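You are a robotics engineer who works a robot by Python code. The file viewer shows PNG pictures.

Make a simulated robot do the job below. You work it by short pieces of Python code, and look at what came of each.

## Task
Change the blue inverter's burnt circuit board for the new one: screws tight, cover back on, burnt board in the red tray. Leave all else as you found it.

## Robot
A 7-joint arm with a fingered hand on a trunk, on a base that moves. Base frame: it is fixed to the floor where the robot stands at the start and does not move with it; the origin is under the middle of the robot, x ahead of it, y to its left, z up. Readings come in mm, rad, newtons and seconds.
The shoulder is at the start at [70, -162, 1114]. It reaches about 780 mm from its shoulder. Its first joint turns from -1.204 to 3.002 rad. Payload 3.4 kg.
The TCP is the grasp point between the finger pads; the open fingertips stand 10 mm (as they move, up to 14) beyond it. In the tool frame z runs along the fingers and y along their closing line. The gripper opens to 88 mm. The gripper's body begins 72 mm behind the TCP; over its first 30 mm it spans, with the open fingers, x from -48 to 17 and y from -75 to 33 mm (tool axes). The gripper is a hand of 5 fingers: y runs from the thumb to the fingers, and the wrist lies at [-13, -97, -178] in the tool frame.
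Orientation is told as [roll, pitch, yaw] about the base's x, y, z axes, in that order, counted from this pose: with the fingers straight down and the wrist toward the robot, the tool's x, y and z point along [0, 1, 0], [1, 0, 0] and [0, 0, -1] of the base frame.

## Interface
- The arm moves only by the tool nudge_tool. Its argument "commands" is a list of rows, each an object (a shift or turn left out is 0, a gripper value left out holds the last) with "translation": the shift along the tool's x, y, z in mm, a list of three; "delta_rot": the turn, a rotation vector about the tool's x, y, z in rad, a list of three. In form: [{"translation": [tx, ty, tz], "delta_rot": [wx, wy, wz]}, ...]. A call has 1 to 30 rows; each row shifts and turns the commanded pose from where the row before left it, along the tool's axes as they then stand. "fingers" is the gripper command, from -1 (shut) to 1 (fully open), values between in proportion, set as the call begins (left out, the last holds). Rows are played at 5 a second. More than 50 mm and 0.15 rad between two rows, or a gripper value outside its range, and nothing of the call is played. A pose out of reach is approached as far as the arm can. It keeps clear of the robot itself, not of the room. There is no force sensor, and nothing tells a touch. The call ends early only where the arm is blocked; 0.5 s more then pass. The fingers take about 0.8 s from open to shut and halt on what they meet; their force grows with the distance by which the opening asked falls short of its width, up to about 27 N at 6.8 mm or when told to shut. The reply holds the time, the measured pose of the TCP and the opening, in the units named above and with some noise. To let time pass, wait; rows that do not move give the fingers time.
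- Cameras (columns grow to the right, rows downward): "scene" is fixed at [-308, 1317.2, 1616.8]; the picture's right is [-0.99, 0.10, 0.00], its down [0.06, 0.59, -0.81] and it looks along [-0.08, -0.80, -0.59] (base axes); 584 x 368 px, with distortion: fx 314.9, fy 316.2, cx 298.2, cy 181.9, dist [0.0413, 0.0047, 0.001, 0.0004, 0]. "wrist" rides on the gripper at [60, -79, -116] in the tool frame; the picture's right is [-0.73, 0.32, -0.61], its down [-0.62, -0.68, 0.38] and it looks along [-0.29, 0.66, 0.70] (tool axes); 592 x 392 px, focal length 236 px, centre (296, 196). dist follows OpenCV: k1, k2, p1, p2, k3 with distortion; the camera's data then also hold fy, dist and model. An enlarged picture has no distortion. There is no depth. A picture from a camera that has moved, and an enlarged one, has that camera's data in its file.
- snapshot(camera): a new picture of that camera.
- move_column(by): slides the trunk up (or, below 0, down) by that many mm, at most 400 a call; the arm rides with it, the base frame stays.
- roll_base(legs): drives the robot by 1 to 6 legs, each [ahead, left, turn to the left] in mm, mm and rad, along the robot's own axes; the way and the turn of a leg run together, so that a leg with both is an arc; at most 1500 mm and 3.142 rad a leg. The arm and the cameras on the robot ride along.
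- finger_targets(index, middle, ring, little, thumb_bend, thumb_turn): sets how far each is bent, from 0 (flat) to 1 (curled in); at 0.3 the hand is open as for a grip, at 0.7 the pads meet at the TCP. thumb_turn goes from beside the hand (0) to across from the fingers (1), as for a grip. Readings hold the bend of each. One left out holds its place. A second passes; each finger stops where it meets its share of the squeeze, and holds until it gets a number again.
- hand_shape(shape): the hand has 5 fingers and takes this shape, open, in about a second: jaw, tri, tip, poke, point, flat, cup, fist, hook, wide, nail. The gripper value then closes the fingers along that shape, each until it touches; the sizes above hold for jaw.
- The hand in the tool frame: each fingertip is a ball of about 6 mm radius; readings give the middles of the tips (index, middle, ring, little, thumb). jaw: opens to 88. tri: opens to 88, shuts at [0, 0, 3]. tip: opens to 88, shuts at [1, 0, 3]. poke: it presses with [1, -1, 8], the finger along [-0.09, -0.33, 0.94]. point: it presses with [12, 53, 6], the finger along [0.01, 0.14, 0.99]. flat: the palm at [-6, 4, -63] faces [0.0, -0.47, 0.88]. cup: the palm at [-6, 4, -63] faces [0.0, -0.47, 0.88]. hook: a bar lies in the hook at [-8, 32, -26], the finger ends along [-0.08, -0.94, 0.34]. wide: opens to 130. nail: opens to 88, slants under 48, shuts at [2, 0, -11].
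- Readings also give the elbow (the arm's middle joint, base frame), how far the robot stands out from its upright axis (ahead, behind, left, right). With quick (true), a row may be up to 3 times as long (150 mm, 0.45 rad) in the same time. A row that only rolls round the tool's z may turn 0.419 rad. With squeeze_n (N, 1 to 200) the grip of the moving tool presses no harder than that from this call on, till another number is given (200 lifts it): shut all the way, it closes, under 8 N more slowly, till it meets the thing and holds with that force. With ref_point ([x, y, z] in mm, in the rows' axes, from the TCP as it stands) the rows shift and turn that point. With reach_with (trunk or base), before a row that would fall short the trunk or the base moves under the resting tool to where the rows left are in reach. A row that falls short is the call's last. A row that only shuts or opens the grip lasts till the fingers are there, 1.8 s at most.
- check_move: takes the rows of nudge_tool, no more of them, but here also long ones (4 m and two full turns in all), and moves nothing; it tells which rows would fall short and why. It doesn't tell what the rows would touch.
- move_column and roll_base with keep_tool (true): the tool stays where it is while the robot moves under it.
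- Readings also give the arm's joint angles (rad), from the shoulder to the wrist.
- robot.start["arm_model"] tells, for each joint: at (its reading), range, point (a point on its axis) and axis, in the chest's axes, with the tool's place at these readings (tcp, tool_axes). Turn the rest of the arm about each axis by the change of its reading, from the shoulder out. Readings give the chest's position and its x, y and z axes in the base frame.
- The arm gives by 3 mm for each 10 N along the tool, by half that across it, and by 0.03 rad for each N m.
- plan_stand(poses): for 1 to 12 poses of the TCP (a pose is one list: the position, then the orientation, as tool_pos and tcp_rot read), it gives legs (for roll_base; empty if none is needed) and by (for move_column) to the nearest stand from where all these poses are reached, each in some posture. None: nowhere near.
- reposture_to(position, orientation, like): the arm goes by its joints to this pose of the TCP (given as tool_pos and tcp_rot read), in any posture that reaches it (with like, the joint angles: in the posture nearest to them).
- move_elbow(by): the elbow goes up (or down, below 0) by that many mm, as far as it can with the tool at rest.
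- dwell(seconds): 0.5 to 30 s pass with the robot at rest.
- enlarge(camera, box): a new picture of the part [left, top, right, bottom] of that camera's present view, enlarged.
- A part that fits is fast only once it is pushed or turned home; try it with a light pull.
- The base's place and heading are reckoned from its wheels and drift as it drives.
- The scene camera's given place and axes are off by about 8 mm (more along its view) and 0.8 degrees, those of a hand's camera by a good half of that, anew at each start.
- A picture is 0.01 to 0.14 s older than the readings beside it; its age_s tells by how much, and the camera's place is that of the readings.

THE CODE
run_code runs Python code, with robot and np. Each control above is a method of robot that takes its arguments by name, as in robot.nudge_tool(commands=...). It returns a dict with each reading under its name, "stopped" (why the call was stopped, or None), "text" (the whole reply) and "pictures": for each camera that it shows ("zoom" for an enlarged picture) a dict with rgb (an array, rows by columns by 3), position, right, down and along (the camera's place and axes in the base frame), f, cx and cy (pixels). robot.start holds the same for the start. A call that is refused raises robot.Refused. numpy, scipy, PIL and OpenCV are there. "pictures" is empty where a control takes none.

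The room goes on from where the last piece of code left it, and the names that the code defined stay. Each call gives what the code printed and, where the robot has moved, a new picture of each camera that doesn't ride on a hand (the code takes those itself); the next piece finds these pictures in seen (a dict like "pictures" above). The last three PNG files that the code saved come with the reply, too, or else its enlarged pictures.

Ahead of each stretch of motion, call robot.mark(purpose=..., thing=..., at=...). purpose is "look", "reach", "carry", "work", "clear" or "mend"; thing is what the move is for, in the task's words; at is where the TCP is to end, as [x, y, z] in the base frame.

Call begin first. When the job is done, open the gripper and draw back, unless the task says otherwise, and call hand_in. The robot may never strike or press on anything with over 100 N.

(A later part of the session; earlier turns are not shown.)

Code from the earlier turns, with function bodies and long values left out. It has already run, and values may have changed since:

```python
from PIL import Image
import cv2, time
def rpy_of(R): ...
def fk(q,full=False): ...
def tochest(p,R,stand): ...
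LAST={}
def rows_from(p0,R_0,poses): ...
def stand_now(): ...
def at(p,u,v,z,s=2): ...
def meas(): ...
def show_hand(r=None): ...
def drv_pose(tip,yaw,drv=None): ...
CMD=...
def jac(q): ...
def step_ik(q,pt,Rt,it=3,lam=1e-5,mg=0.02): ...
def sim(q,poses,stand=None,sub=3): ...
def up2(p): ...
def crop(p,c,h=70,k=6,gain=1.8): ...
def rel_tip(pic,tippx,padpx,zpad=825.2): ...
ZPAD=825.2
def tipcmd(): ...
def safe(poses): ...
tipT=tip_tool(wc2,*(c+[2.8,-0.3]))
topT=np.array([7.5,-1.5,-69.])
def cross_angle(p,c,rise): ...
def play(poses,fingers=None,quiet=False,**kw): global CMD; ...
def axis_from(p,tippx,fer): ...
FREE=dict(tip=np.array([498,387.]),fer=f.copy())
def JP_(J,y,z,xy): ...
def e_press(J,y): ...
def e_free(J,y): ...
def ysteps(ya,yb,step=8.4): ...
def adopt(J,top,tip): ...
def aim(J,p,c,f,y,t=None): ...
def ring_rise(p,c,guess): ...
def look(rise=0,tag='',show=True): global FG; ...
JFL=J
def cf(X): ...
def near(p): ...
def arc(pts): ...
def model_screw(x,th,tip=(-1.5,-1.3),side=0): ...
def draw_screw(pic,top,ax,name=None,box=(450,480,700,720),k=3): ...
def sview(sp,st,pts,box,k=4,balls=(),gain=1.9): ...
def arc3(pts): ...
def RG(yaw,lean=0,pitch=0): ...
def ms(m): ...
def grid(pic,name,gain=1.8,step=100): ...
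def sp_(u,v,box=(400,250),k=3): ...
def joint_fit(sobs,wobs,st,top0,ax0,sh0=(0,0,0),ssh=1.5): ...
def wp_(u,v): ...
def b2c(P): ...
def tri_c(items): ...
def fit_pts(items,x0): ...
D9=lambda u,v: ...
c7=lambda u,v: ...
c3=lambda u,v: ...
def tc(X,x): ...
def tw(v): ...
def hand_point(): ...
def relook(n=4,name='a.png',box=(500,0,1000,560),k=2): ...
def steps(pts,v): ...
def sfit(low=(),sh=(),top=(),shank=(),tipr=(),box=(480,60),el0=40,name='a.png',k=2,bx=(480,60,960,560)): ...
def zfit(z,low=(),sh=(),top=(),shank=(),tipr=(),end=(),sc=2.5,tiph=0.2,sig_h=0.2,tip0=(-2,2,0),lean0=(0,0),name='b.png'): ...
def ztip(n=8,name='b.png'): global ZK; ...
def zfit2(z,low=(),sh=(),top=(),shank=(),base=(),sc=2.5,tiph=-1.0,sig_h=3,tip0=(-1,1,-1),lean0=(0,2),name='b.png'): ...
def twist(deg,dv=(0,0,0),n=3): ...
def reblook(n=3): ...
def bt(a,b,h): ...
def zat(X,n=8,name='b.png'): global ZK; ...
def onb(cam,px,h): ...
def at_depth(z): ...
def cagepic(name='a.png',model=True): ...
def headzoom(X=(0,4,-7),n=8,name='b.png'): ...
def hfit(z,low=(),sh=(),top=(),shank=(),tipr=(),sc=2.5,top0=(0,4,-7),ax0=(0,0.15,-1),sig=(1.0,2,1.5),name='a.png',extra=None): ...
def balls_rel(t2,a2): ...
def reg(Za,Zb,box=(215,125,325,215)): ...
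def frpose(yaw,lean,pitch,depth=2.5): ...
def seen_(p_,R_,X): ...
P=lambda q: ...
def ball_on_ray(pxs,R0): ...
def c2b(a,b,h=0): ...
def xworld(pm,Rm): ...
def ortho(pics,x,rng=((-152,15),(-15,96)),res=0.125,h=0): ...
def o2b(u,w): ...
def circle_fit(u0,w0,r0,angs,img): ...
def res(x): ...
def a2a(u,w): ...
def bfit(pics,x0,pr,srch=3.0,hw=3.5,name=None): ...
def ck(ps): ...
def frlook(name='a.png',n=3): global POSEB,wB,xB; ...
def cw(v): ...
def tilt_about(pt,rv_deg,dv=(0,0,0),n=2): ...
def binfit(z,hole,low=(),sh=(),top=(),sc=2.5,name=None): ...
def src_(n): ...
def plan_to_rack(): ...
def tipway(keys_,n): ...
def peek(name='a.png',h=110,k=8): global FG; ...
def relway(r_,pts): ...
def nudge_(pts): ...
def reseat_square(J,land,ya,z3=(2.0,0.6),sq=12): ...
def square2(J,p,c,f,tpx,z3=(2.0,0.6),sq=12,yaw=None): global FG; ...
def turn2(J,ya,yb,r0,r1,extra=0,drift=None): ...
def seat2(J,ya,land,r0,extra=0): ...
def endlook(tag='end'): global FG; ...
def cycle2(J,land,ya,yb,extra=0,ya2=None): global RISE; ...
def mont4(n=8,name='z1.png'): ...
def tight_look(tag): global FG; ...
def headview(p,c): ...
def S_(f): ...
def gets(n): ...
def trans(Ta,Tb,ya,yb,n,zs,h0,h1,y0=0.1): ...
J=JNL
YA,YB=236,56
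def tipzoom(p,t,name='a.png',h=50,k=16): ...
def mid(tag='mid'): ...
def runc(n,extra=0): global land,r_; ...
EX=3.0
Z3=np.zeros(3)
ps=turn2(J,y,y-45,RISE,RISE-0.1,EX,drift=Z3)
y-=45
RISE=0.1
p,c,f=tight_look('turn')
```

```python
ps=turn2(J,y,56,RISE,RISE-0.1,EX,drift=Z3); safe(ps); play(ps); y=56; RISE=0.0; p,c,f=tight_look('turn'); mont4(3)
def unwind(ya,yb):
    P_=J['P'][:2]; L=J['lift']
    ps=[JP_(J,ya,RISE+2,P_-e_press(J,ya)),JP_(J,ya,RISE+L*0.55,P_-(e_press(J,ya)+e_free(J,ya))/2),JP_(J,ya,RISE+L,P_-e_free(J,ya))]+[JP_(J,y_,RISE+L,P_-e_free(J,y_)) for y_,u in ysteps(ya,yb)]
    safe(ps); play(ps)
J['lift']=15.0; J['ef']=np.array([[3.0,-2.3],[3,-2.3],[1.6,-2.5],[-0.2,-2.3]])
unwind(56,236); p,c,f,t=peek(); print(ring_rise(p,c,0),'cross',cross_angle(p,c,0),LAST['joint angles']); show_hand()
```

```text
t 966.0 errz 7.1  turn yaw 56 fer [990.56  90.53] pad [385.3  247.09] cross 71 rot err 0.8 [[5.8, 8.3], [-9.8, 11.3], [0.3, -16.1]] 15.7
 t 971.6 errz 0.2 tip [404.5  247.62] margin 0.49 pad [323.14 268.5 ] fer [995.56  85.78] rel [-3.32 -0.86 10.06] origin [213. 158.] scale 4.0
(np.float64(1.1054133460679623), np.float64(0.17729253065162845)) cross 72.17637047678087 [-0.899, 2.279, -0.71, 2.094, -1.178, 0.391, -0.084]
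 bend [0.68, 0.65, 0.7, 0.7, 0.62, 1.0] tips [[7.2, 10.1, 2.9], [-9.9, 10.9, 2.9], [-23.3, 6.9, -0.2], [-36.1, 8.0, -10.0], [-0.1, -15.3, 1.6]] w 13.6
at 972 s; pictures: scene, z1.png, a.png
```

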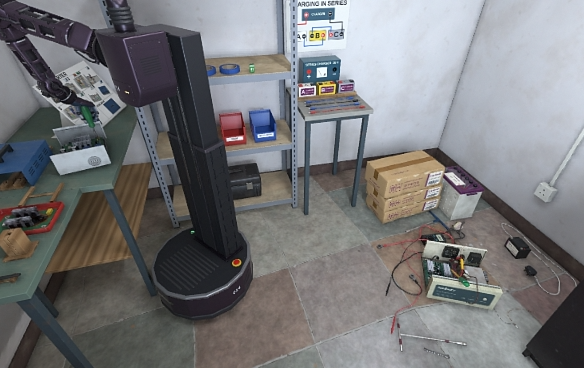

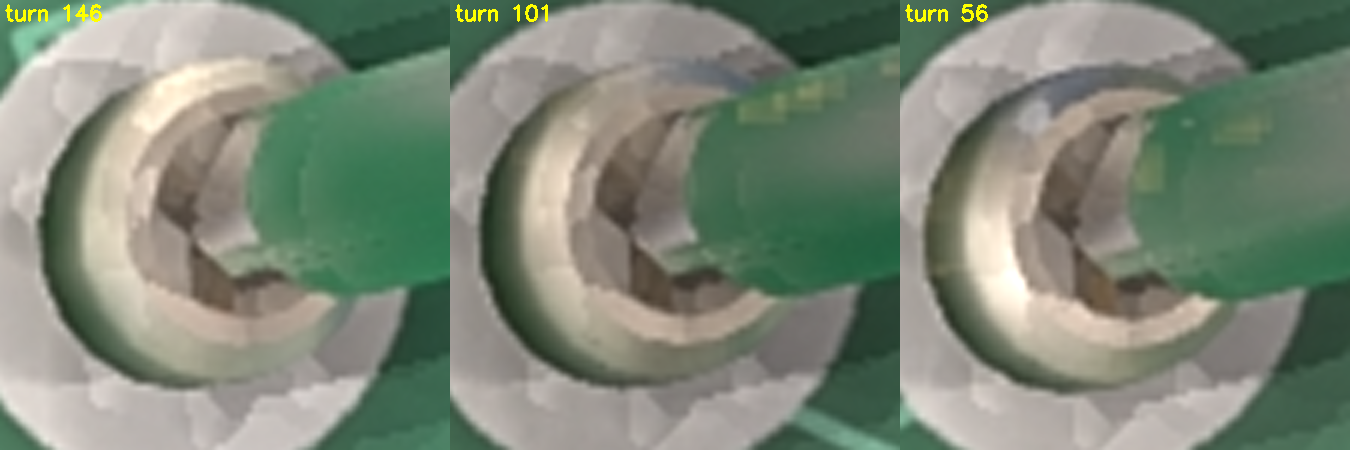

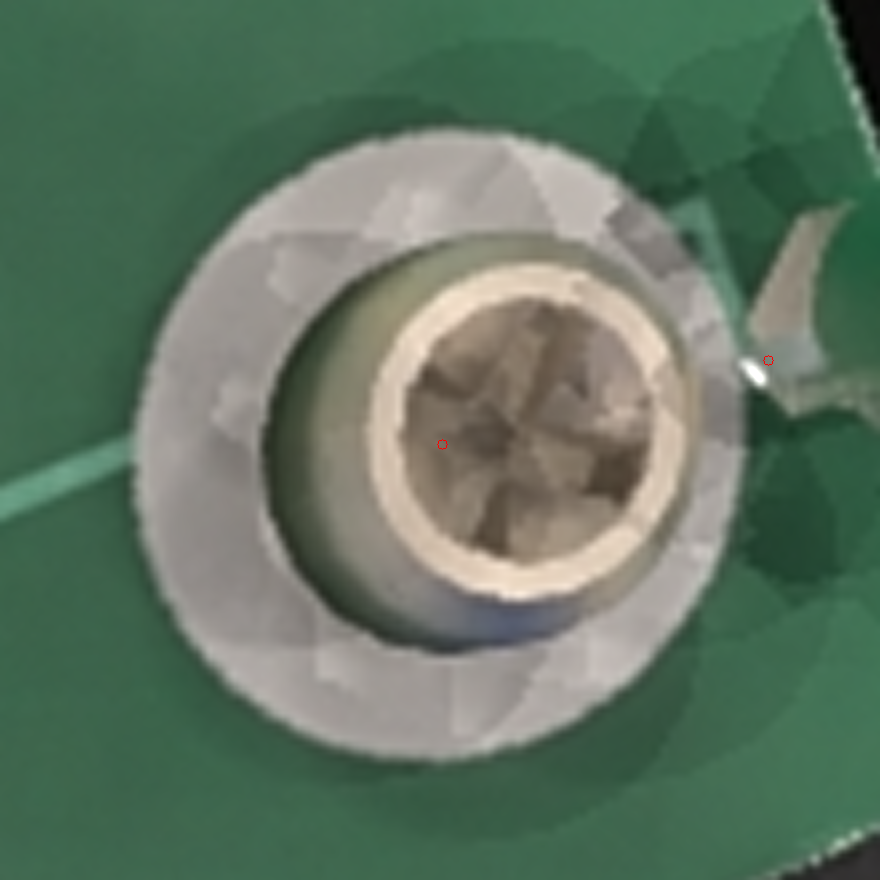

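```python
land,r_=aim(J,p,c,f,YA,t=np.array([400,248.])); d=np.array([-1.0,0.6])-r_[:2]; zt=1.0-r_[2]; print(d,zt)
nudge_([(d[0]*0.8,d[1]*0.8,-1.5),(d[0],d[1],zt*0.45),(d[0],d[1],zt*0.75),(d[0],d[1],zt-1)])
CS=[]; p,c,f=tight_look('touch'); mont4(1); print(tipcmd(),meas()[0]-CMD[0])
```

```text
tip [  6.89  10.15 118.5 ] top [ -6.69  -5.32 -70.38] z3 [-1.41  0.69] t 180.3
  rel [-2.91 -0.82 10.05] land err [ 0.42 -2.35] ztouch 826.8
[1.91 1.42] -9.050587389094062
 t 972.6 errz 1.3  touch yaw -124 fer [995.56  85.28] pad [391.56 242.58] cross 73 rot err 0.5 [[7.2, 10.1], [-9.9, 10.9], [1.3, -14.7]] 13.6
[ 465.67 -130.77  825.98] [ 1.47 -3.05  1.35]
at 973 s; pictures: scene, z1.png
```

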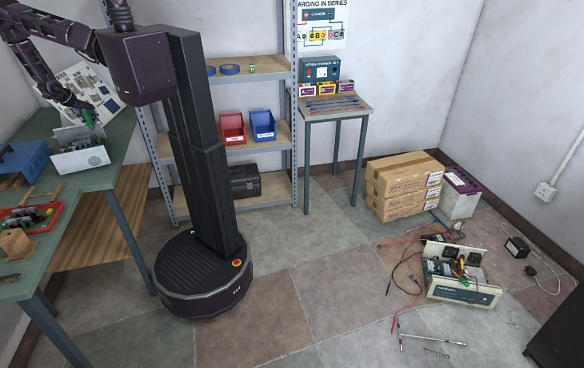

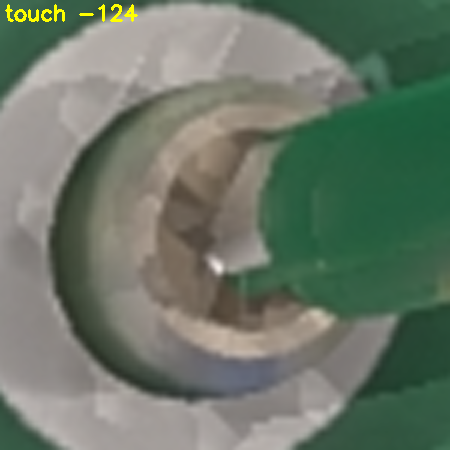

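```python
EX=4.0; CS=[]
ps=[JP_(J,YA,RISE+1,tipcmd()[:2]+[0.1,0.3]),JP_(J,YA,RISE-EX,J['P'][:2]-e_press(J,YA))]; safe(ps); play(ps); y=236; p,c,f=tight_look('seated')
for k in range(3):
    ps=turn2(J,y,y-25,RISE,RISE,EX,drift=Z3); safe(ps); play(ps); y-=25; p,c,f=tight_look('turn')
mont4(4)
```

```text
t 973.5 errz 8.1  seated yaw -124 fer [996.56  91.78] pad [388.44 255.71] cross 72 rot err 0.7 [[6.1, 9.4], [-8.3, 11.0], [-0.8, -15.9]] 14.3
 t 974.4 errz 7.4  turn yaw -149 fer [994.56  90.53] pad [387.27 251.7 ] cross 46 rot err 0.7 [[6.3, 9.3], [-9.0, 11.8], [1.3, -15.8]] 14.2
 t 975.3 errz 6.2  turn yaw -174 fer [994.81  93.78] pad [388.26 255.68] cross 14 rot err 1.1 [[6.3, 9.3], [-9.0, 11.8], [0.5, -16.2]] 14.1
 t 976.3 errz 7.3  turn yaw 161 fer [992.06  96.03] pad [385.63 262.96] cross 88 rot err 0.6 [[6.3, 9.3], [-8.8, 11.4], [0.5, -16.2]] 13.8
at 976 s; pictures: scene, z1.png
```

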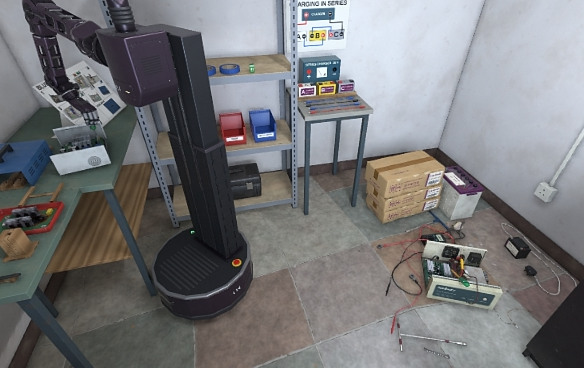

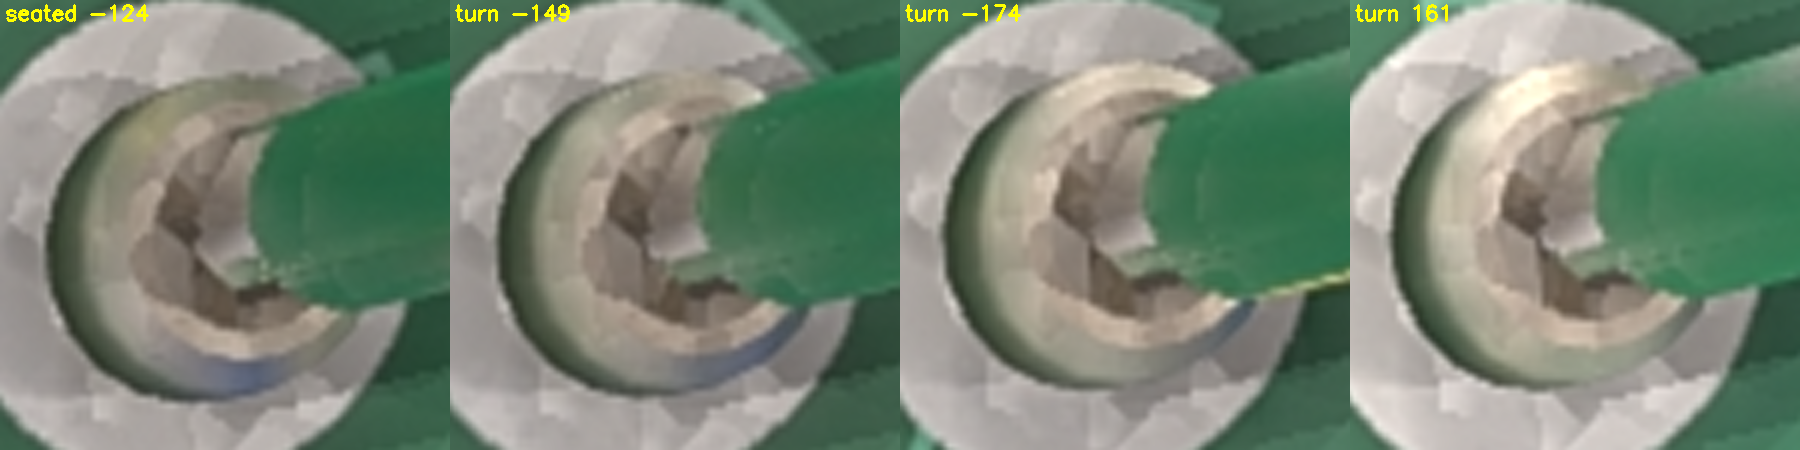

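```python
for k in range(2):
    ps=turn2(J,y,y-22,RISE,RISE,EX,drift=Z3); safe(ps); play(ps); y-=22; p,c,f=tight_look('turn')
mont4(4)
```

```text
t 977.3 errz 7.3  turn yaw 139 fer [996.31  94.28] pad [396.94 258.6 ] cross 68 rot err 0.9 [[6.3, 9.3], [-9.0, 11.5], [0.5, -16.2]] 13.8
 t 978.4 errz 7.6  turn yaw 117 fer [995.56  94.53] pad [397.45 260.65] cross 67 rot err 0.9 [[6.3, 9.3], [-9.0, 11.5], [0.5, -16.2]] 13.8
at 978 s; pictures: scene, z1.png
```

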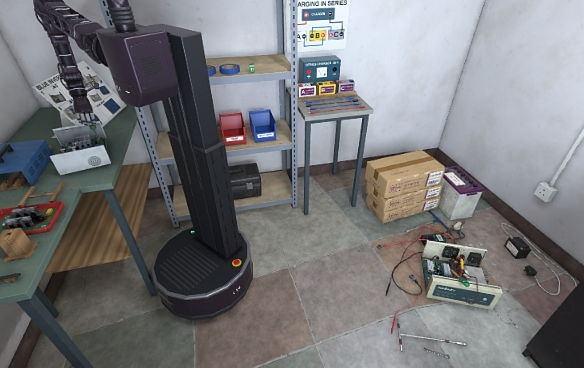

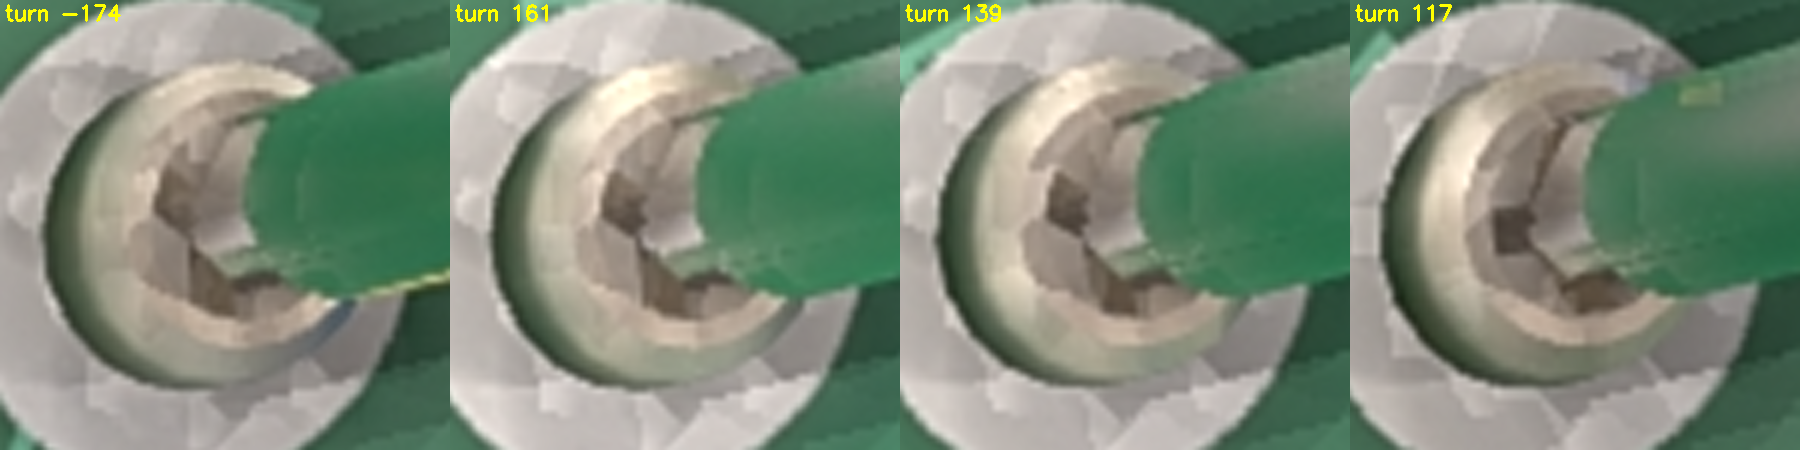

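```python
JNL=J; JFL['P']=np.array([591.3,-80.1,829.3])
HD=cw([-3.55,1.4,0]); print(HD)
Ta=tipcmd(); Tb=np.r_[JFL['P'][:2]+HD[:2]-[3.0,-1.0],849.0]
n=15
ps=trans(Ta,Tb,117,138,n,[(0,Ta[2]),(1/n,825),(2/n,836),(3/n,853),(4/n,871),(5/n,882),(6/n,885),(10/n,885),(12/n,872),(14/n,855),(1,Tb[2])],3/n,13/n,2/n)
print(np.round([np.r_[cf(q[0]+q[1]@tipT),np.degrees(rpy_of(q[1])[2])] for q in ps]))
print(np.round(ps[0][0]-CMD[0],1)); print(ck(ps))
full=ps+[drv_pose(np.r_[Tb[:2],825],y_) for y_ in np.linspace(138,-42,14)]
print(ck(full)); Q,E=sim(LAST['joint angles'],ps+[drv_pose(np.r_[Tb[:2],825],y_) for y_ in np.linspace(138,-42,23)]); print(np.round(Q[::4],2),E.max())
```

```text
[-2.74 -2.66  0.  ]
[[-136.   -3.  825.  117.]
 [-136.   -3.  836.  117.]
 [-136.   -3.  853.  118.]
 [-133.   -3.  871.  120.]
 [-123.   -3.  882.  122.]
 [-108.   -3.  885.  123.]
 [ -91.   -2.  885.  125.]
 [ -71.   -2.  885.  127.]
 [ -52.   -2.  885.  128.]
 [ -35.   -1.  885.  130.]
 [ -20.   -1.  878.  131.]
 [ -10.   -1.  872.  133.]
 [  -7.   -1.  863.  135.]
 [  -7.   -1.  855.  136.]
 [  -7.   -1.  849.  138.]]
[0.  0.  7.9]
every row is in reach
every row is in reach
[[-0.04  1.94 -1.47  1.82  0.34  0.65  0.02]
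 [-0.09  2.11 -1.39  1.88  0.27  0.76  0.08]
 [-0.27  2.07 -1.07  1.68  0.13  0.88  0.28]
 [-0.48  1.95 -0.76  1.45 -0.03  0.99  0.39]
 [-0.58  1.84 -0.64  1.4  -0.06  0.92  0.45]
 [-0.35  1.88 -0.96  1.57  0.39  0.66  0.52]
 [ 0.    1.89 -1.26  1.78  0.97  0.33  0.38]
 [ 0.01  1.91 -1.26  1.97  2.51  0.36 -0.65]
 [-0.89  2.2  -0.71  2.08  2.84  0.72  0.02]
 [-1.13  2.55 -0.81  2.06  2.84  0.54  0.92]] 54.414140956776286
at 978 s; pictures: scene
```

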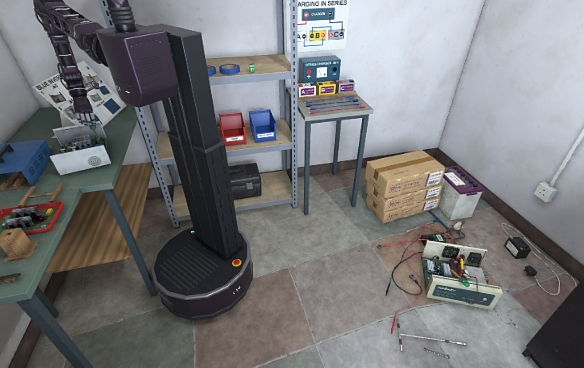

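```python
r=robot.check_move(commands=rows_from(*CMD,full)); print({k:(v if k!='pictures' else None) for k,v in r.items()})
print([j['range'] for j in robot.start['arm_model']['joints']] if 'joints' in robot.start['arm_model'] else robot.start['arm_model'])
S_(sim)
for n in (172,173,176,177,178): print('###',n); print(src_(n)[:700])
```

```text
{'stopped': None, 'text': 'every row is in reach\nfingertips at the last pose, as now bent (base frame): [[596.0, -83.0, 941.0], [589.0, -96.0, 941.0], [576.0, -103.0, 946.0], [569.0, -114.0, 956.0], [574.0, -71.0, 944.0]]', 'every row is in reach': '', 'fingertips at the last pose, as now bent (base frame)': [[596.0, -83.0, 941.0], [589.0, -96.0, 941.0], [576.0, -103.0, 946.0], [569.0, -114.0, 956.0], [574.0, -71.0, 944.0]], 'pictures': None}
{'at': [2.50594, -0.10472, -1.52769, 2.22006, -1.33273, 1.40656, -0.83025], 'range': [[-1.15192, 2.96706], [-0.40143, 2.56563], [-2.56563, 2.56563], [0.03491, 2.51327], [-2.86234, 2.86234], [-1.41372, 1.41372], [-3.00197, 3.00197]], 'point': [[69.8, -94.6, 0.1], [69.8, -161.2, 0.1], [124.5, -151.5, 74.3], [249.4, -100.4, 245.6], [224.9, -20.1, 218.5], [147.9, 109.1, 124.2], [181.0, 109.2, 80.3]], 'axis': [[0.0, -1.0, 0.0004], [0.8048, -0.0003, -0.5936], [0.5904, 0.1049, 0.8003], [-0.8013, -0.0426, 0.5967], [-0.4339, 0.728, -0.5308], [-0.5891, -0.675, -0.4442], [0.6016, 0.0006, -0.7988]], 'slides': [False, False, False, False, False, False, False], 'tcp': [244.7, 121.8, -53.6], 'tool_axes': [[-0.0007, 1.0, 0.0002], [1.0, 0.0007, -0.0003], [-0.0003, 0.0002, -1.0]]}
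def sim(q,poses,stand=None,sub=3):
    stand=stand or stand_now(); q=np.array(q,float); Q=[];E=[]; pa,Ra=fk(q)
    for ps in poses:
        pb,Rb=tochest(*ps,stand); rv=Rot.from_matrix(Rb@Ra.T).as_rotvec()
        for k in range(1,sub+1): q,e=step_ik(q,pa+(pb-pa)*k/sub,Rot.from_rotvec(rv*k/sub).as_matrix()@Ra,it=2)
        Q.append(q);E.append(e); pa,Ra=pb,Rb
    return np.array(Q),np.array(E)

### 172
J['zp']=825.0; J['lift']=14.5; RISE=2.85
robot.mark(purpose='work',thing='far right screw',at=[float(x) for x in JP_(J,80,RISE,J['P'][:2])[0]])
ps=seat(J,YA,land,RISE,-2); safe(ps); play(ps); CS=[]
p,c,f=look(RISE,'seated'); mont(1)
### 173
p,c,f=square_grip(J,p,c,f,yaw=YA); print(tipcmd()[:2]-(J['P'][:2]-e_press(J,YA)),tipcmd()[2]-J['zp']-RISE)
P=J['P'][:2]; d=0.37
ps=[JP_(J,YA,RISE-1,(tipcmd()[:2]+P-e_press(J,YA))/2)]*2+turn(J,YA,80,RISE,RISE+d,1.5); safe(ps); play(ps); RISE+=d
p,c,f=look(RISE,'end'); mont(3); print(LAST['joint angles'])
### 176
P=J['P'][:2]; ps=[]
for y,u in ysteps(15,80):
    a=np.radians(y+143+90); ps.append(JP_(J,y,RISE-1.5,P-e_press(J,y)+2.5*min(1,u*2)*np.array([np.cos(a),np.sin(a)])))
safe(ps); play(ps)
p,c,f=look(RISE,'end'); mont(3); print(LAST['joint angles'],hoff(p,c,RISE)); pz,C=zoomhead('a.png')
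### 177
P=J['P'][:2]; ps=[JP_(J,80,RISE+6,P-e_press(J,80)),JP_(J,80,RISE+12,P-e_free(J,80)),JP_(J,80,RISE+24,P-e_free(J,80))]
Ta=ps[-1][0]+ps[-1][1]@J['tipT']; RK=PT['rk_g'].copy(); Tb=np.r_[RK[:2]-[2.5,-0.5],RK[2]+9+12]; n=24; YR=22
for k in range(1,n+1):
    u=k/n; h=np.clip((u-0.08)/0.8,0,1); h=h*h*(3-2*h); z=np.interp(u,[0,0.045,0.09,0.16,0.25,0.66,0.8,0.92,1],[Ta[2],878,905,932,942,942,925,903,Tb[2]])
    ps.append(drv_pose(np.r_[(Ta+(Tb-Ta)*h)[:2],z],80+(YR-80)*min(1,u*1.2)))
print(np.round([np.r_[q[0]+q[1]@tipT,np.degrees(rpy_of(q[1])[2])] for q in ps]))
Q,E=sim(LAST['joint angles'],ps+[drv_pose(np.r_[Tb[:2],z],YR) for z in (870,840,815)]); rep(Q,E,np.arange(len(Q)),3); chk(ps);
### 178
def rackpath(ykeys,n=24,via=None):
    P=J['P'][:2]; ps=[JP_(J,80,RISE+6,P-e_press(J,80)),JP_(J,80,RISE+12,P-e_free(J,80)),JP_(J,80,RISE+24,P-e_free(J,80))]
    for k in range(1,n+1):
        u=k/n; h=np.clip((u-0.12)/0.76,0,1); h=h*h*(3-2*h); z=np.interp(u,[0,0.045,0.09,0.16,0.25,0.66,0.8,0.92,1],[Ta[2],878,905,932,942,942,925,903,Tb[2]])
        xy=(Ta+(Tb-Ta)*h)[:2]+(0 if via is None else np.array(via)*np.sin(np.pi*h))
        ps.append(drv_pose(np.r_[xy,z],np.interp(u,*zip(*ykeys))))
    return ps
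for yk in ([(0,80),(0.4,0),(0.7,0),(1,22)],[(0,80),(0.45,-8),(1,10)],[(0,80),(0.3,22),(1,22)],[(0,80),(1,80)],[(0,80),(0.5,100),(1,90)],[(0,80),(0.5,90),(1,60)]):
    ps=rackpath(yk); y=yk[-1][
at 978 s; pictures: scene
```

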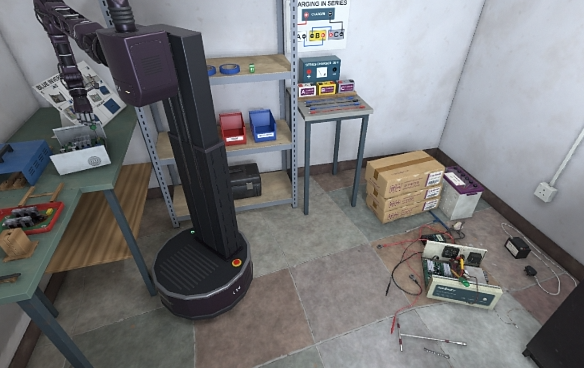

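```python
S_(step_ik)
def cyc_sim(q,P,ya,yb,n):
    out=[]
    for i in range(n):
        a=[drv_pose(np.r_[P[:2],822],y_) for y_,u in ysteps(ya,yb)]+[drv_pose(np.r_[P[:2],838],yb)]
        b=[drv_pose(np.r_[P[:2],838],y_) for y_,u in ysteps(yb,ya)]+[drv_pose(np.r_[P[:2],822],ya)]
        Q,E=sim(q,a+b); out.append((Q[len(a)-1],Q[-1],E.max(),abs(np.diff(Q,axis=0)).max(),abs(Q[:,5]).min())); q=Q[-1]
    return out
for o in cyc_sim([-0.119,1.963,-1.025,2.124,-1.541,0.932,0.051],JNL['P'],236,56,4): print(np.round(o[0],2),np.round(o[1],2),np.round(o[2:],2))
print('FL')
for ya in (138,160,180,200,220):
    Q,E=sim(LAST['joint angles'],ps+[drv_pose(Tb,y_) for y_,u in ysteps(138,ya+0.01)]+[drv_pose(np.r_[Tb[:2],822],ya)]); print(ya,np.round(Q[-1],2),'E %.1f'%E.max())
    for o in cyc_sim(Q[-1],JFL['P'],ya,ya-180,3): print('   ',np.round(o[0],2),np.round(o[1],2),np.round(o[2:],2))
```

```text
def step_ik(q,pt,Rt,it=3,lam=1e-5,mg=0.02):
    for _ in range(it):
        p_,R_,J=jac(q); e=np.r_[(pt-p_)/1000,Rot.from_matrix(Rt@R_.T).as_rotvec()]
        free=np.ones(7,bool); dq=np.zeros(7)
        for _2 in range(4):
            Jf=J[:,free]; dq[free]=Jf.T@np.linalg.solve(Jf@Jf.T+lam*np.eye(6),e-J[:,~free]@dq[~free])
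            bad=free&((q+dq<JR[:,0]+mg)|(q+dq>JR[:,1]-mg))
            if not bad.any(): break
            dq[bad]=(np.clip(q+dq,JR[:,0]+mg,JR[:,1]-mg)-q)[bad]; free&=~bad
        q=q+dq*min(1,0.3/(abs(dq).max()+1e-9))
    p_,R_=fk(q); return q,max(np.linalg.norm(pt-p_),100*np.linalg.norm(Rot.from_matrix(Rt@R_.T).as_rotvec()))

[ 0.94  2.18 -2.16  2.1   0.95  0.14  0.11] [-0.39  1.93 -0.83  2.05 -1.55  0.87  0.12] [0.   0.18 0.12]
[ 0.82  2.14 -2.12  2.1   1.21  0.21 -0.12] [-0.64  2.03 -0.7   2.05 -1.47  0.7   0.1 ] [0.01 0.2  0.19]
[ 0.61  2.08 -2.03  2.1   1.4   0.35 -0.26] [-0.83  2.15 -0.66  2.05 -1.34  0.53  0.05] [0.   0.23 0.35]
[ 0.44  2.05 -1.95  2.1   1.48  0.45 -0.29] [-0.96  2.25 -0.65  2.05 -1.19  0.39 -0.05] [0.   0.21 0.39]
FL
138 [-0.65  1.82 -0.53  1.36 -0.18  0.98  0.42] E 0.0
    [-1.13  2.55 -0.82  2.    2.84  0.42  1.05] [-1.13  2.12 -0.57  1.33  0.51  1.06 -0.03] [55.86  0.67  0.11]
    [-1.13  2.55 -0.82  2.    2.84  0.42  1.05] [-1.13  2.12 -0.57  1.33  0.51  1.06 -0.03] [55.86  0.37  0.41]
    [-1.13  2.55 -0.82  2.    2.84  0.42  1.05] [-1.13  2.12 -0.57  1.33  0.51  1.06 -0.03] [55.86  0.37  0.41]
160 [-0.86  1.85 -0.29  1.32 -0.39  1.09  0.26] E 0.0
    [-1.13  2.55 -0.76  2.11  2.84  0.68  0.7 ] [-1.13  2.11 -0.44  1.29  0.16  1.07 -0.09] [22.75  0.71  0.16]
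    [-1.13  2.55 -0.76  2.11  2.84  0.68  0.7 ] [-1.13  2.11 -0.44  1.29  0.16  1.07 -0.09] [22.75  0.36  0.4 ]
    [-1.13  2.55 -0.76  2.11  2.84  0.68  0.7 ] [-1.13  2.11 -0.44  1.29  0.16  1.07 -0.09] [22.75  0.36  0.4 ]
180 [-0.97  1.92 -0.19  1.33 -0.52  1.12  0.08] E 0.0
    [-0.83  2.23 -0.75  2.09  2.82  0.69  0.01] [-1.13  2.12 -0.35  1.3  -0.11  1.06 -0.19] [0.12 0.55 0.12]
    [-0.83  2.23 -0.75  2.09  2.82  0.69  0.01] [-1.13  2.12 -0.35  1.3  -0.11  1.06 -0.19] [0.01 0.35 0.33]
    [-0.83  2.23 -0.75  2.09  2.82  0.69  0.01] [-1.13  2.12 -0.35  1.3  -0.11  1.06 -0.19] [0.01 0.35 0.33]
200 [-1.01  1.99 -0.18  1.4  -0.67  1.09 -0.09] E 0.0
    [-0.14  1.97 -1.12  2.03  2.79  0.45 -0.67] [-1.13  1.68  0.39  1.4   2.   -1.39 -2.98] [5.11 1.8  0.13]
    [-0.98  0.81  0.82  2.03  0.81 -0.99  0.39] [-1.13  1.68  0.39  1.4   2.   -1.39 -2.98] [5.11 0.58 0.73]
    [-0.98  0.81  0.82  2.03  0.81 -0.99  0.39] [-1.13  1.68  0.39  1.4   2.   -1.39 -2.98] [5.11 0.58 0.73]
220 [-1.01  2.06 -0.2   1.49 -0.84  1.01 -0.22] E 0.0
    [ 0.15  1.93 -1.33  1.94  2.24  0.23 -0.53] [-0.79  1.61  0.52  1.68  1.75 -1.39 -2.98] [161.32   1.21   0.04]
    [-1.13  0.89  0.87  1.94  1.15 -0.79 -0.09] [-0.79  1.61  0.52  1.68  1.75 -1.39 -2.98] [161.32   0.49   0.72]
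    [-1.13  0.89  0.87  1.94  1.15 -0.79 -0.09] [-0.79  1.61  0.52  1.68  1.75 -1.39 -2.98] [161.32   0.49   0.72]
at 978 s; pictures: none, as the robot has not moved
```

```python
def swivel(q,pose_,ds):
    pt,Rt=tochest(*pose_,stand_now()); q=np.array(q,float); n0=None
    for i in range(int(abs(ds)/0.02)):
        Jm=jac(q)[2]; nv=np.linalg.svd(Jm)[2][-1]
        if n0 is None: nv=nv*np.sign(nv[0])*np.sign(ds)
        elif nv@n0<0: nv=-nv
        n0=nv; q,e=step_ik(q+0.02*nv,pt,Rt,it=2)
    return q
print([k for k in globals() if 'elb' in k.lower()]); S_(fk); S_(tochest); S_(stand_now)
Q,E=sim(LAST['joint angles'],ps); qa=Q[-1]
for ds in (0.4,0.8,1.2,1.6,2.0):
    q=swivel(qa,ps[-1],ds); print('ds',ds,np.round(q,2))
    for ya in (138,110):
        Q,E=sim(q,[drv_pose(Tb,y_) for y_,u in ysteps(138,ya+0.01)]+[drv_pose(np.r_[Tb[:2],822],ya)])
        o=cyc_sim(Q[-1],JFL['P'],ya,ya-180,9); print('  ',ya,'maxE',np.round([x[2] for x in o],1),'dq',np.round([x[3] for x in o],2)); print('       ',np.round(o[0][0],2),np.round(o[-1][0],2),np.round(o[-1][1],2))
```

```text
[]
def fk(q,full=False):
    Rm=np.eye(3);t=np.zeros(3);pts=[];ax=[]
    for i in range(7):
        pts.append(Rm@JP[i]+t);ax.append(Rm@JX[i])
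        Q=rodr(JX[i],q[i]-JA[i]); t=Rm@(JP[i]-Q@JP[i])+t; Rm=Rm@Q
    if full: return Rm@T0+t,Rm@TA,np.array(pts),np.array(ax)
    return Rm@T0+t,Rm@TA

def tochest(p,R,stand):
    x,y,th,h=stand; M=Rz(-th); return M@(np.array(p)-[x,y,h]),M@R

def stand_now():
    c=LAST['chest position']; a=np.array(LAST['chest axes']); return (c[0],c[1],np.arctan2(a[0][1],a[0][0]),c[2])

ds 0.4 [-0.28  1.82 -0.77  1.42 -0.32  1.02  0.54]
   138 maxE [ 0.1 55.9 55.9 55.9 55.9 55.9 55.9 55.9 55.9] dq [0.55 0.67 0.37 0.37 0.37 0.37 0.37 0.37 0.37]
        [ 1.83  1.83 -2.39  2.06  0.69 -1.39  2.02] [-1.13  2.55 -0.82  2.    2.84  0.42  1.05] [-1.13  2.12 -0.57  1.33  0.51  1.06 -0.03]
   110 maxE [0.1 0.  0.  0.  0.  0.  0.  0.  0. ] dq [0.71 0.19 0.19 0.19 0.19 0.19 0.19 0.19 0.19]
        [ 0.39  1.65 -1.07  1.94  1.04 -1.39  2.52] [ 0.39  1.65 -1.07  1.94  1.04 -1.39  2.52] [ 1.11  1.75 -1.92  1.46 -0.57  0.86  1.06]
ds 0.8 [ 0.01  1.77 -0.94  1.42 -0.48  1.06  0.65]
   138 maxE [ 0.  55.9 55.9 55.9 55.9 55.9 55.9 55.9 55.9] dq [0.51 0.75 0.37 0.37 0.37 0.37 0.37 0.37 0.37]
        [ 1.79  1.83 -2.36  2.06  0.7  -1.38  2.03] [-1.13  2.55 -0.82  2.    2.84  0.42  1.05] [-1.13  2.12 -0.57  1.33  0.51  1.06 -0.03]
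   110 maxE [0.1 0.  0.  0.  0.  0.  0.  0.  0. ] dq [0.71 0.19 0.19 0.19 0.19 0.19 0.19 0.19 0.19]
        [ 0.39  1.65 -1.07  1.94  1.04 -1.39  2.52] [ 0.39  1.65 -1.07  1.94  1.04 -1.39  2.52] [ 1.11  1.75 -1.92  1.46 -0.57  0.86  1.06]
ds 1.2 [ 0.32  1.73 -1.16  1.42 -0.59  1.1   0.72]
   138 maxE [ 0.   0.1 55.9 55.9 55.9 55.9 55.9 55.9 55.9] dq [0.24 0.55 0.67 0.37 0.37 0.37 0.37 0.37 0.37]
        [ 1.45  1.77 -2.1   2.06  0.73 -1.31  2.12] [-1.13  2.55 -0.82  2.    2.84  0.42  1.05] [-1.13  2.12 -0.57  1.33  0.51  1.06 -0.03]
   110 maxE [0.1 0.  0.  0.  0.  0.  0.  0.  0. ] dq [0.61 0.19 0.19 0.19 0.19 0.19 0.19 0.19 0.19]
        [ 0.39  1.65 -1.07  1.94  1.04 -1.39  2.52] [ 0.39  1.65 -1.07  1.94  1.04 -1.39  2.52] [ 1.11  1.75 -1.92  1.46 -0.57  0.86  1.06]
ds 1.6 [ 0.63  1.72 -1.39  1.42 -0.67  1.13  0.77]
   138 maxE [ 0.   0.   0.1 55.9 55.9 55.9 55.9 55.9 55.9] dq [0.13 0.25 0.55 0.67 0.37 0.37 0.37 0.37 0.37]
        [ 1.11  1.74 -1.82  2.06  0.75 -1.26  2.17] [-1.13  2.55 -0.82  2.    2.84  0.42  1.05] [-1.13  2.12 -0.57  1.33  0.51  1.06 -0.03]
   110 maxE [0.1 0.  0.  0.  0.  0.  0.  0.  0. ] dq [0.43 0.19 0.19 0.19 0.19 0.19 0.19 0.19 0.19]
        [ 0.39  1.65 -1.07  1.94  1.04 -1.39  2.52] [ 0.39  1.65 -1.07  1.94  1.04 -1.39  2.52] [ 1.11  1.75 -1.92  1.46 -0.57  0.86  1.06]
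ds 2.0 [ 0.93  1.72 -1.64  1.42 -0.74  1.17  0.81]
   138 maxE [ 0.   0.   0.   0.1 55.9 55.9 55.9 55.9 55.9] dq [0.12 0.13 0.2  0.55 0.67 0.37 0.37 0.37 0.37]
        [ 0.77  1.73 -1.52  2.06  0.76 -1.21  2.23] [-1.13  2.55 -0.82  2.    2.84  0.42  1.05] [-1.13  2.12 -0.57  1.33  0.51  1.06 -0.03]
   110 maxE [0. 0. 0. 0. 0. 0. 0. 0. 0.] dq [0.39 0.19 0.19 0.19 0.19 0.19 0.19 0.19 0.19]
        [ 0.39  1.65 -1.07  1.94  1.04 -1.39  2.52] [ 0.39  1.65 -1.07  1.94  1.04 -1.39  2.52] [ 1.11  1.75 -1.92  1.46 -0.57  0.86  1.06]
at 978 s; pictures: none, as the robot has not moved
```

```python
for ya,yb in ((230,70),(240,60),(250,70),(260,80),(270,90),(240,75)):
    for ds in (0,0.8):
        q=swivel(qa,ps[-1],ds) if ds else qa
        Q,E=sim(q,[drv_pose(Tb,y_) for y_,u in ysteps(138,ya+0.01)]+[drv_pose(np.r_[Tb[:2],822],ya)])
        o=cyc_sim(Q[-1],JFL['P'],ya,yb,9); print(ya,yb,ds,'E0 %.1f'%E.max(),'maxE',np.round(max(x[2] for x in o),1),'dq',np.round([x[3] for x in o],2)); print('       ',np.round(Q[-1],2),np.round(o[0][0],2),np.round(o[-1][0],2),np.round(o[-1][1],2))
print(LAST['chest position'],LAST['elbow'])
```

```text
230 70 0 E0 0.0 maxE 0.0 dq [0.15 0.15 0.15 0.15 0.15 0.15 0.15 0.15 0.15]
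        [-1.    2.1  -0.22  1.55 -0.94  0.96 -0.27] [-0.13  1.93 -1.16  1.75  0.84  0.42  0.47] [-0.32  1.97 -1.06  1.75  1.02  0.49  0.35] [-1.11  2.28 -0.35  1.52 -0.6   0.82 -0.49]
230 70 0.8 E0 0.0 maxE 4.6 dq [0.66 0.66 0.66 0.66 0.66 0.66 0.66 0.66 0.66]
        [-0.95  1.8   0.08  1.55 -1.32  1.27 -0.11] [-1.13  0.97  0.88  1.75 -1.46  0.87  2.2 ] [-1.13  0.97  0.88  1.75 -1.46  0.87  2.2 ] [-0.99  1.83  0.1   1.52 -1.29  1.26 -0.13]
240 60 0 E0 0.0 maxE 0.0 dq [0.2 0.2 0.2 0.2 0.2 0.2 0.2 0.2 0.2]
        [-1.    2.13 -0.25  1.62 -1.05  0.9  -0.31] [ 0.02  1.93 -1.26  1.82  1.06  0.29  0.38] [-0.2   1.96 -1.13  1.82  1.24  0.39  0.25] [-1.11  2.33 -0.38  1.59 -0.69  0.74 -0.53]
240 60 0.8 E0 0.0 maxE 4.7 dq [0.65 0.65 0.65 0.65 0.65 0.65 0.65 0.65 0.65]
        [-0.91  1.81  0.04  1.62 -1.43  1.26 -0.17] [-1.13  0.93  0.88  1.82 -1.62  0.82  2.46] [-1.13  0.93  0.88  1.82 -1.62  0.82  2.46] [-0.95  1.83  0.07  1.59 -1.4   1.25 -0.19]
250 70 0 E0 0.0 maxE 0.0 dq [0.15 0.15 0.15 0.15 0.15 0.15 0.15 0.15 0.15]
        [-0.99  2.17 -0.28  1.68 -1.16  0.83 -0.33] [-0.13  1.93 -1.16  1.75  0.84  0.42  0.48] [-0.31  1.97 -1.07  1.75  1.01  0.48  0.36] [-1.11  2.36 -0.4   1.65 -0.82  0.65 -0.54]
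250 70 0.8 E0 0.0 maxE 5.2 dq [0.54 0.54 0.54 0.54 0.54 0.54 0.54 0.54 0.54]
        [-0.87  1.81 -0.    1.68 -1.54  1.25 -0.23] [-1.13  0.97  0.88  1.75 -1.46  0.87  2.2 ] [-1.13  0.97  0.88  1.75 -1.46  0.87  2.2 ] [-0.91  1.83  0.03  1.65 -1.52  1.23 -0.24]
260 80 0 E0 0.0 maxE 0.0 dq [0.13 0.13 0.13 0.13 0.13 0.13 0.13 0.13 0.13]
        [-0.99  2.21 -0.31  1.75 -1.29  0.76 -0.34] [-0.23  1.93 -1.08  1.68  0.67  0.52  0.52] [-0.37  1.96 -1.01  1.68  0.81  0.57  0.42] [-1.1   2.39 -0.42  1.72 -0.98  0.56 -0.52]
260 80 0.8 E0 0.0 maxE 5.1 dq [0.36 0.36 0.36 0.36 0.36 0.36 0.36 0.36 0.36]
        [-0.81  1.81 -0.06  1.75 -1.66  1.23 -0.28] [-1.13  1.01  0.87  1.68 -1.34  0.94  1.97] [-1.13  1.01  0.87  1.68 -1.34  0.94  1.97] [-0.86  1.83 -0.03  1.72 -1.64  1.21 -0.3 ]
270 90 0 E0 0.0 maxE 0.0 dq [0.12 0.12 0.12 0.12 0.12 0.12 0.12 0.12 0.12]
        [-1.    2.25 -0.35  1.81 -1.45  0.68 -0.32] [-0.31  1.93 -1.01  1.62  0.52  0.62  0.53] [-0.43  1.95 -0.95  1.62  0.63  0.65  0.45] [-1.11  2.44 -0.46  1.79 -1.17  0.46 -0.46]
270 90 0.8 E0 0.0 maxE 3.7 dq [0.51 0.51 0.51 0.51 0.51 0.51 0.51 0.51 0.51]
        [-0.76  1.82 -0.14  1.81 -1.77  1.2  -0.34] [-1.13  1.06  0.85  1.62 -1.24  1.01  1.76] [-1.13  1.06  0.85  1.62 -1.24  1.01  1.76] [-0.8   1.83 -0.1   1.79 -1.76  1.19 -0.36]
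240 75 0 E0 0.0 maxE 0.0 dq [0.14 0.14 0.14 0.14 0.14 0.14 0.14 0.14 0.14]
        [-1.    2.13 -0.25  1.62 -1.05  0.9  -0.31] [-0.19  1.93 -1.12  1.72  0.75  0.47  0.5 ] [-0.35  1.97 -1.04  1.72  0.91  0.53  0.39] [-1.1   2.31 -0.37  1.59 -0.73  0.75 -0.51]
240 75 0.8 E0 0.0 maxE 4.5 dq [0.66 0.66 0.66 0.66 0.66 0.66 0.66 0.66 0.66]
        [-0.91  1.81  0.04  1.62 -1.43  1.26 -0.17] [-1.13  0.99  0.88  1.72 -1.4   0.9   2.08] [-1.13  0.99  0.88  1.72 -1.4   0.9   2.08] [-0.95  1.83  0.07  1.59 -1.4   1.25 -0.19]
[66.5, 90.5, 1301.6] [455.0, -176.7, 1383.1]
at 978 s; pictures: none, as the robot has not moved
```

```python
YA,YB=250,70
Tb=np.r_[JFL['P'][:2]+HD[:2]-[0.5,-2.0],849.0]
n=19
ps=trans(Ta,Tb,117,YA,n,[(0,Ta[2]),(1/n,825),(2/n,836),(3/n,853),(4/n,871),(5/n,882),(6/n,885),(12/n,885),(15/n,872),(18/n,854),(1,Tb[2])],4/n,16/n,2/n)
print(np.round([np.r_[cf(q[0]+q[1]@tipT),np.degrees(rpy_of(q[1])[2])] for q in ps]))
print(ck(ps)); Q,E=sim(LAST['joint angles'],ps); print(np.round(Q[::3],2),E.max())
for o in cyc_sim(Q[-1],JFL['P'],YA,YB,3): print(np.round(o[0],2),np.round(o[1],2),np.round(o[2:],2))
print(ck(ps+[drv_pose(np.r_[Tb[:2],822],y_) for y_ in np.linspace(YA,YB,10)]))
```

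```text
[[-136.   -3.  825.  117.]
 [-136.   -3.  836.  117.]
 [-136.   -3.  853.  125.]
 [-136.   -3.  871.  132.]
 [-134.   -3.  882.  140.]
 [-126.   -3.  885.  148.]
 [-116.   -3.  885.  156.]
 [-102.   -3.  885.  164.]
 [ -86.   -2.  885.  172.]
 [ -70.   -2.  885.  179.]
 [ -54.   -2.  885. -173.]
 [ -38.   -1.  885. -165.]
 [ -25.   -1.  881. -157.]
 [ -14.   -1.  876. -149.]
 [  -7.   -1.  872. -141.]
 [  -4.   -1.  866. -134.]
 [  -4.   -1.  860. -126.]
 [  -4.   -1.  854. -118.]
 [  -4.   -1.  849. -110.]]
every row is in reach
[[-0.04  1.94 -1.47  1.82  0.34  0.65  0.02]
 [-0.13  2.08 -1.36  1.88  0.15  0.75  0.01]
 [-0.28  2.12 -1.13  1.84 -0.12  0.84 -0.01]
 [-0.47  2.12 -0.82  1.72 -0.38  0.96 -0.05]
 [-0.68  2.13 -0.54  1.6  -0.6   1.05 -0.16]
 [-0.82  2.18 -0.4   1.6  -0.81  0.99 -0.32]
 [-0.9   2.25 -0.39  1.72 -1.06  0.8  -0.41]] 8.77207529171002e-05
[-0.18  1.94 -1.14  1.75  0.89  0.43  0.44] [-1.05  2.26 -0.32  1.65 -1.02  0.75 -0.42] [0.   0.15 0.41]
[-0.2   1.95 -1.12  1.75  0.91  0.44  0.42] [-1.06  2.28 -0.34  1.65 -0.98  0.73 -0.44] [0.   0.15 0.42]
[-0.22  1.95 -1.11  1.75  0.93  0.45  0.41] [-1.07  2.3  -0.36  1.65 -0.94  0.71 -0.47] [0.   0.15 0.43]
every row is in reach
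at 978 s; pictures: scene
```

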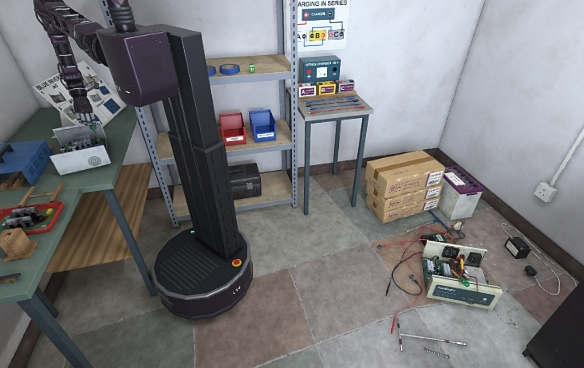

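```python
safe(ps); robot.mark(purpose='reach',thing='far left screw',at=[float(x) for x in ps[-1][0]])
play(ps); J=JFL; adopt(J,topT,tipT); RISE=3.2; CS=[]
print(LAST['joint angles'],meas()[0]-CMD[0]); show_hand()
p,c,f,t=peek(); 
im=np.ascontiguousarray(np.clip(up2(p)*1.6,0,255).astype(np.uint8))
for q in (t,c,f): cv2.circle(im,tuple(int(x) for x in q),4,(255,0,0),1)
Image.fromarray(im).save('b.png')
```

```text
t 983.2 errz 0.6[-0.878, 2.283, -0.44, 1.763, -1.047, 0.754, -0.414] [ 1.16 -2.1   0.64]
 bend [0.68, 0.65, 0.7, 0.7, 0.61, 1.0] tips [[6.3, 9.3, 2.6], [-9.0, 11.5, 2.3], [-23.3, 6.9, -0.2], [-36.1, 8.0, -10.0], [1.7, -16.1, 2.5]] w 13.5
 tip [400.75 261.12] margin 0.47 pad [248.97 268.05] fer [992.06  96.53] rel [-4.87  0.59 25.48] origin [138. 158.] scale 4.0
at 983 s; pictures: scene, a.png, b.png
```

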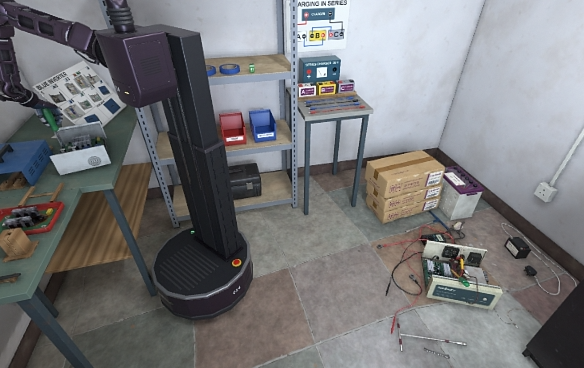

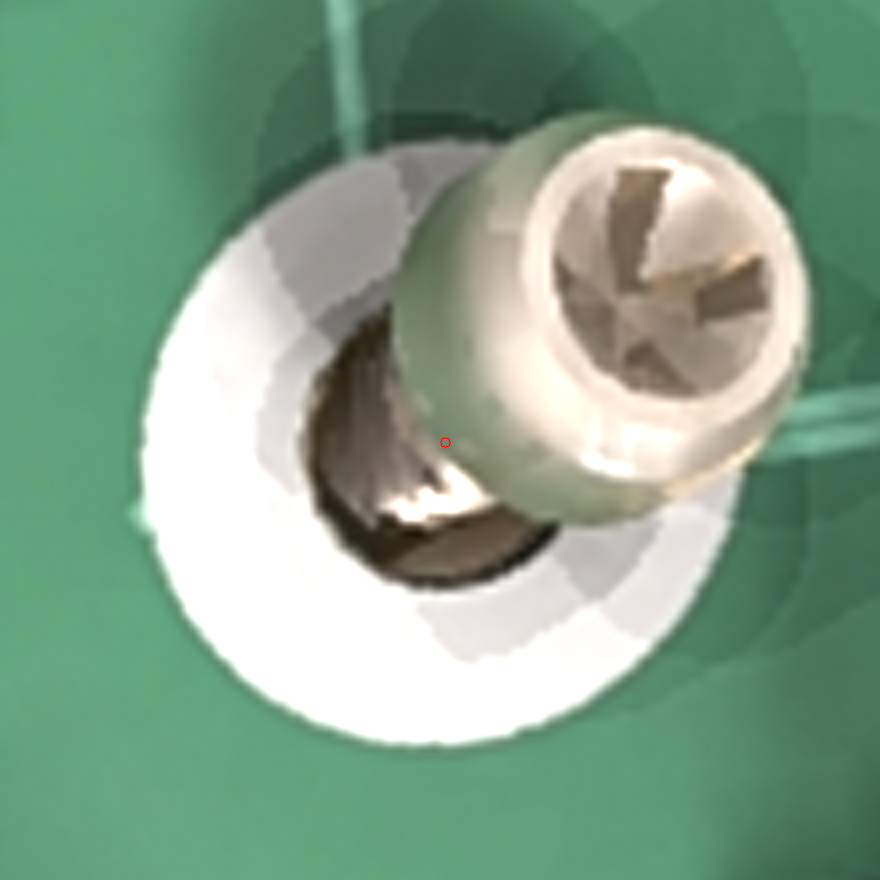

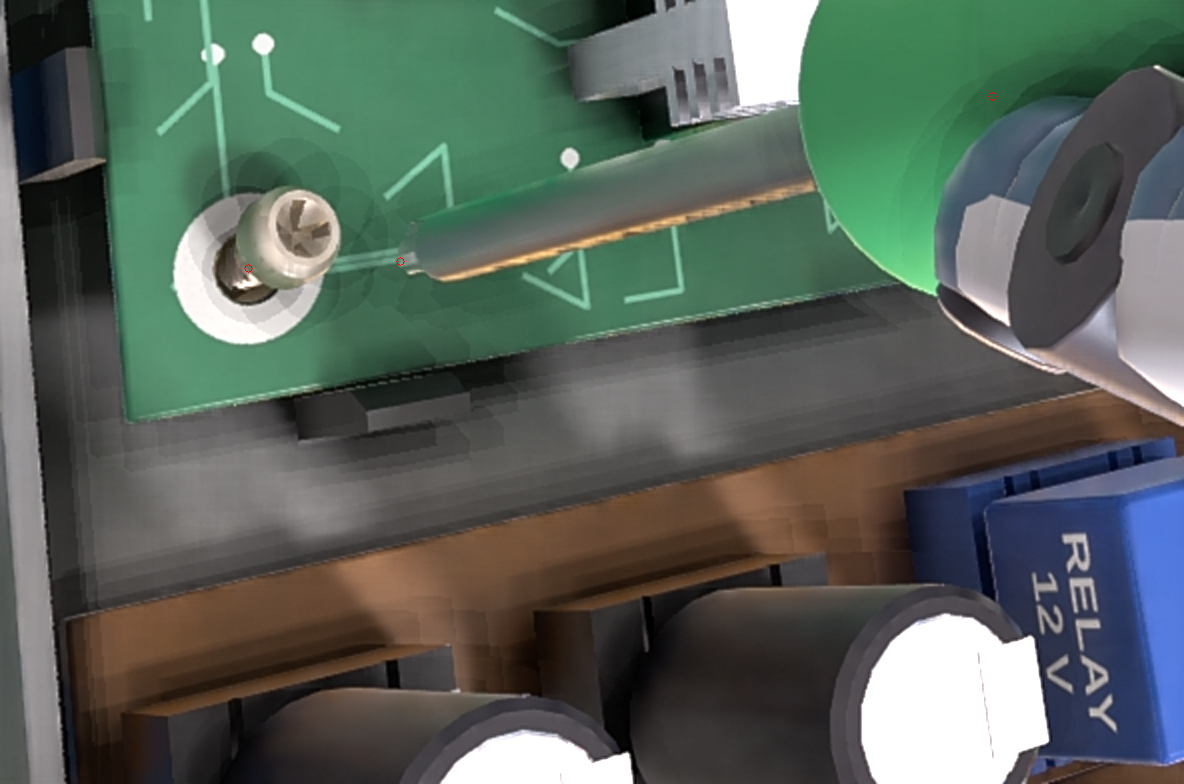

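```python
t=np.array([401,260.]); top,tip=axis_from(p,t,f); adopt(J,top,tip); FREE.update(tip=t,fer=f.copy())
Cp=at(p,*c,ZPAD); Hd=at(p,303,224.3,ZPAD+7.2)-Cp; print('pad',Cp,'head vs pad',Hd); r_=rel_tip(p,t,c); print(r_)
J['P']=np.r_[Cp[:2],829.3]
ps=relway(r_,[(Hd[0]-0.8,Hd[1]+1.0,20),(Hd[0]-0.3,Hd[1]+0.4,14.5),(Hd[0]-0.3,Hd[1]+0.4,11.2)]); safe(ps); play(ps)
p,c,f,t=peek(h=130,k=7); print(meas()[0]-CMD[0])
```

```text
tip [  6.24   9.32 118.5 ] top [ -6.22  -6.09 -70.46] z3 [-1.38 -0.1 ] t 179.9
pad [594.06 -81.47 825.2 ] head vs pad [-1.45 -3.78  7.2 ]
[-4.87  0.49 25.47]
 t 984.3 errz 1.3 tip [402.75 260.25] margin 0.75 pad [319.88 307.21] fer [992.56  98.03] rel [-2.43 -3.85 10.64] origin [189. 177.] scale 3.5
[ 0.05 -1.44  1.31]
at 984 s; pictures: scene, a.png
```

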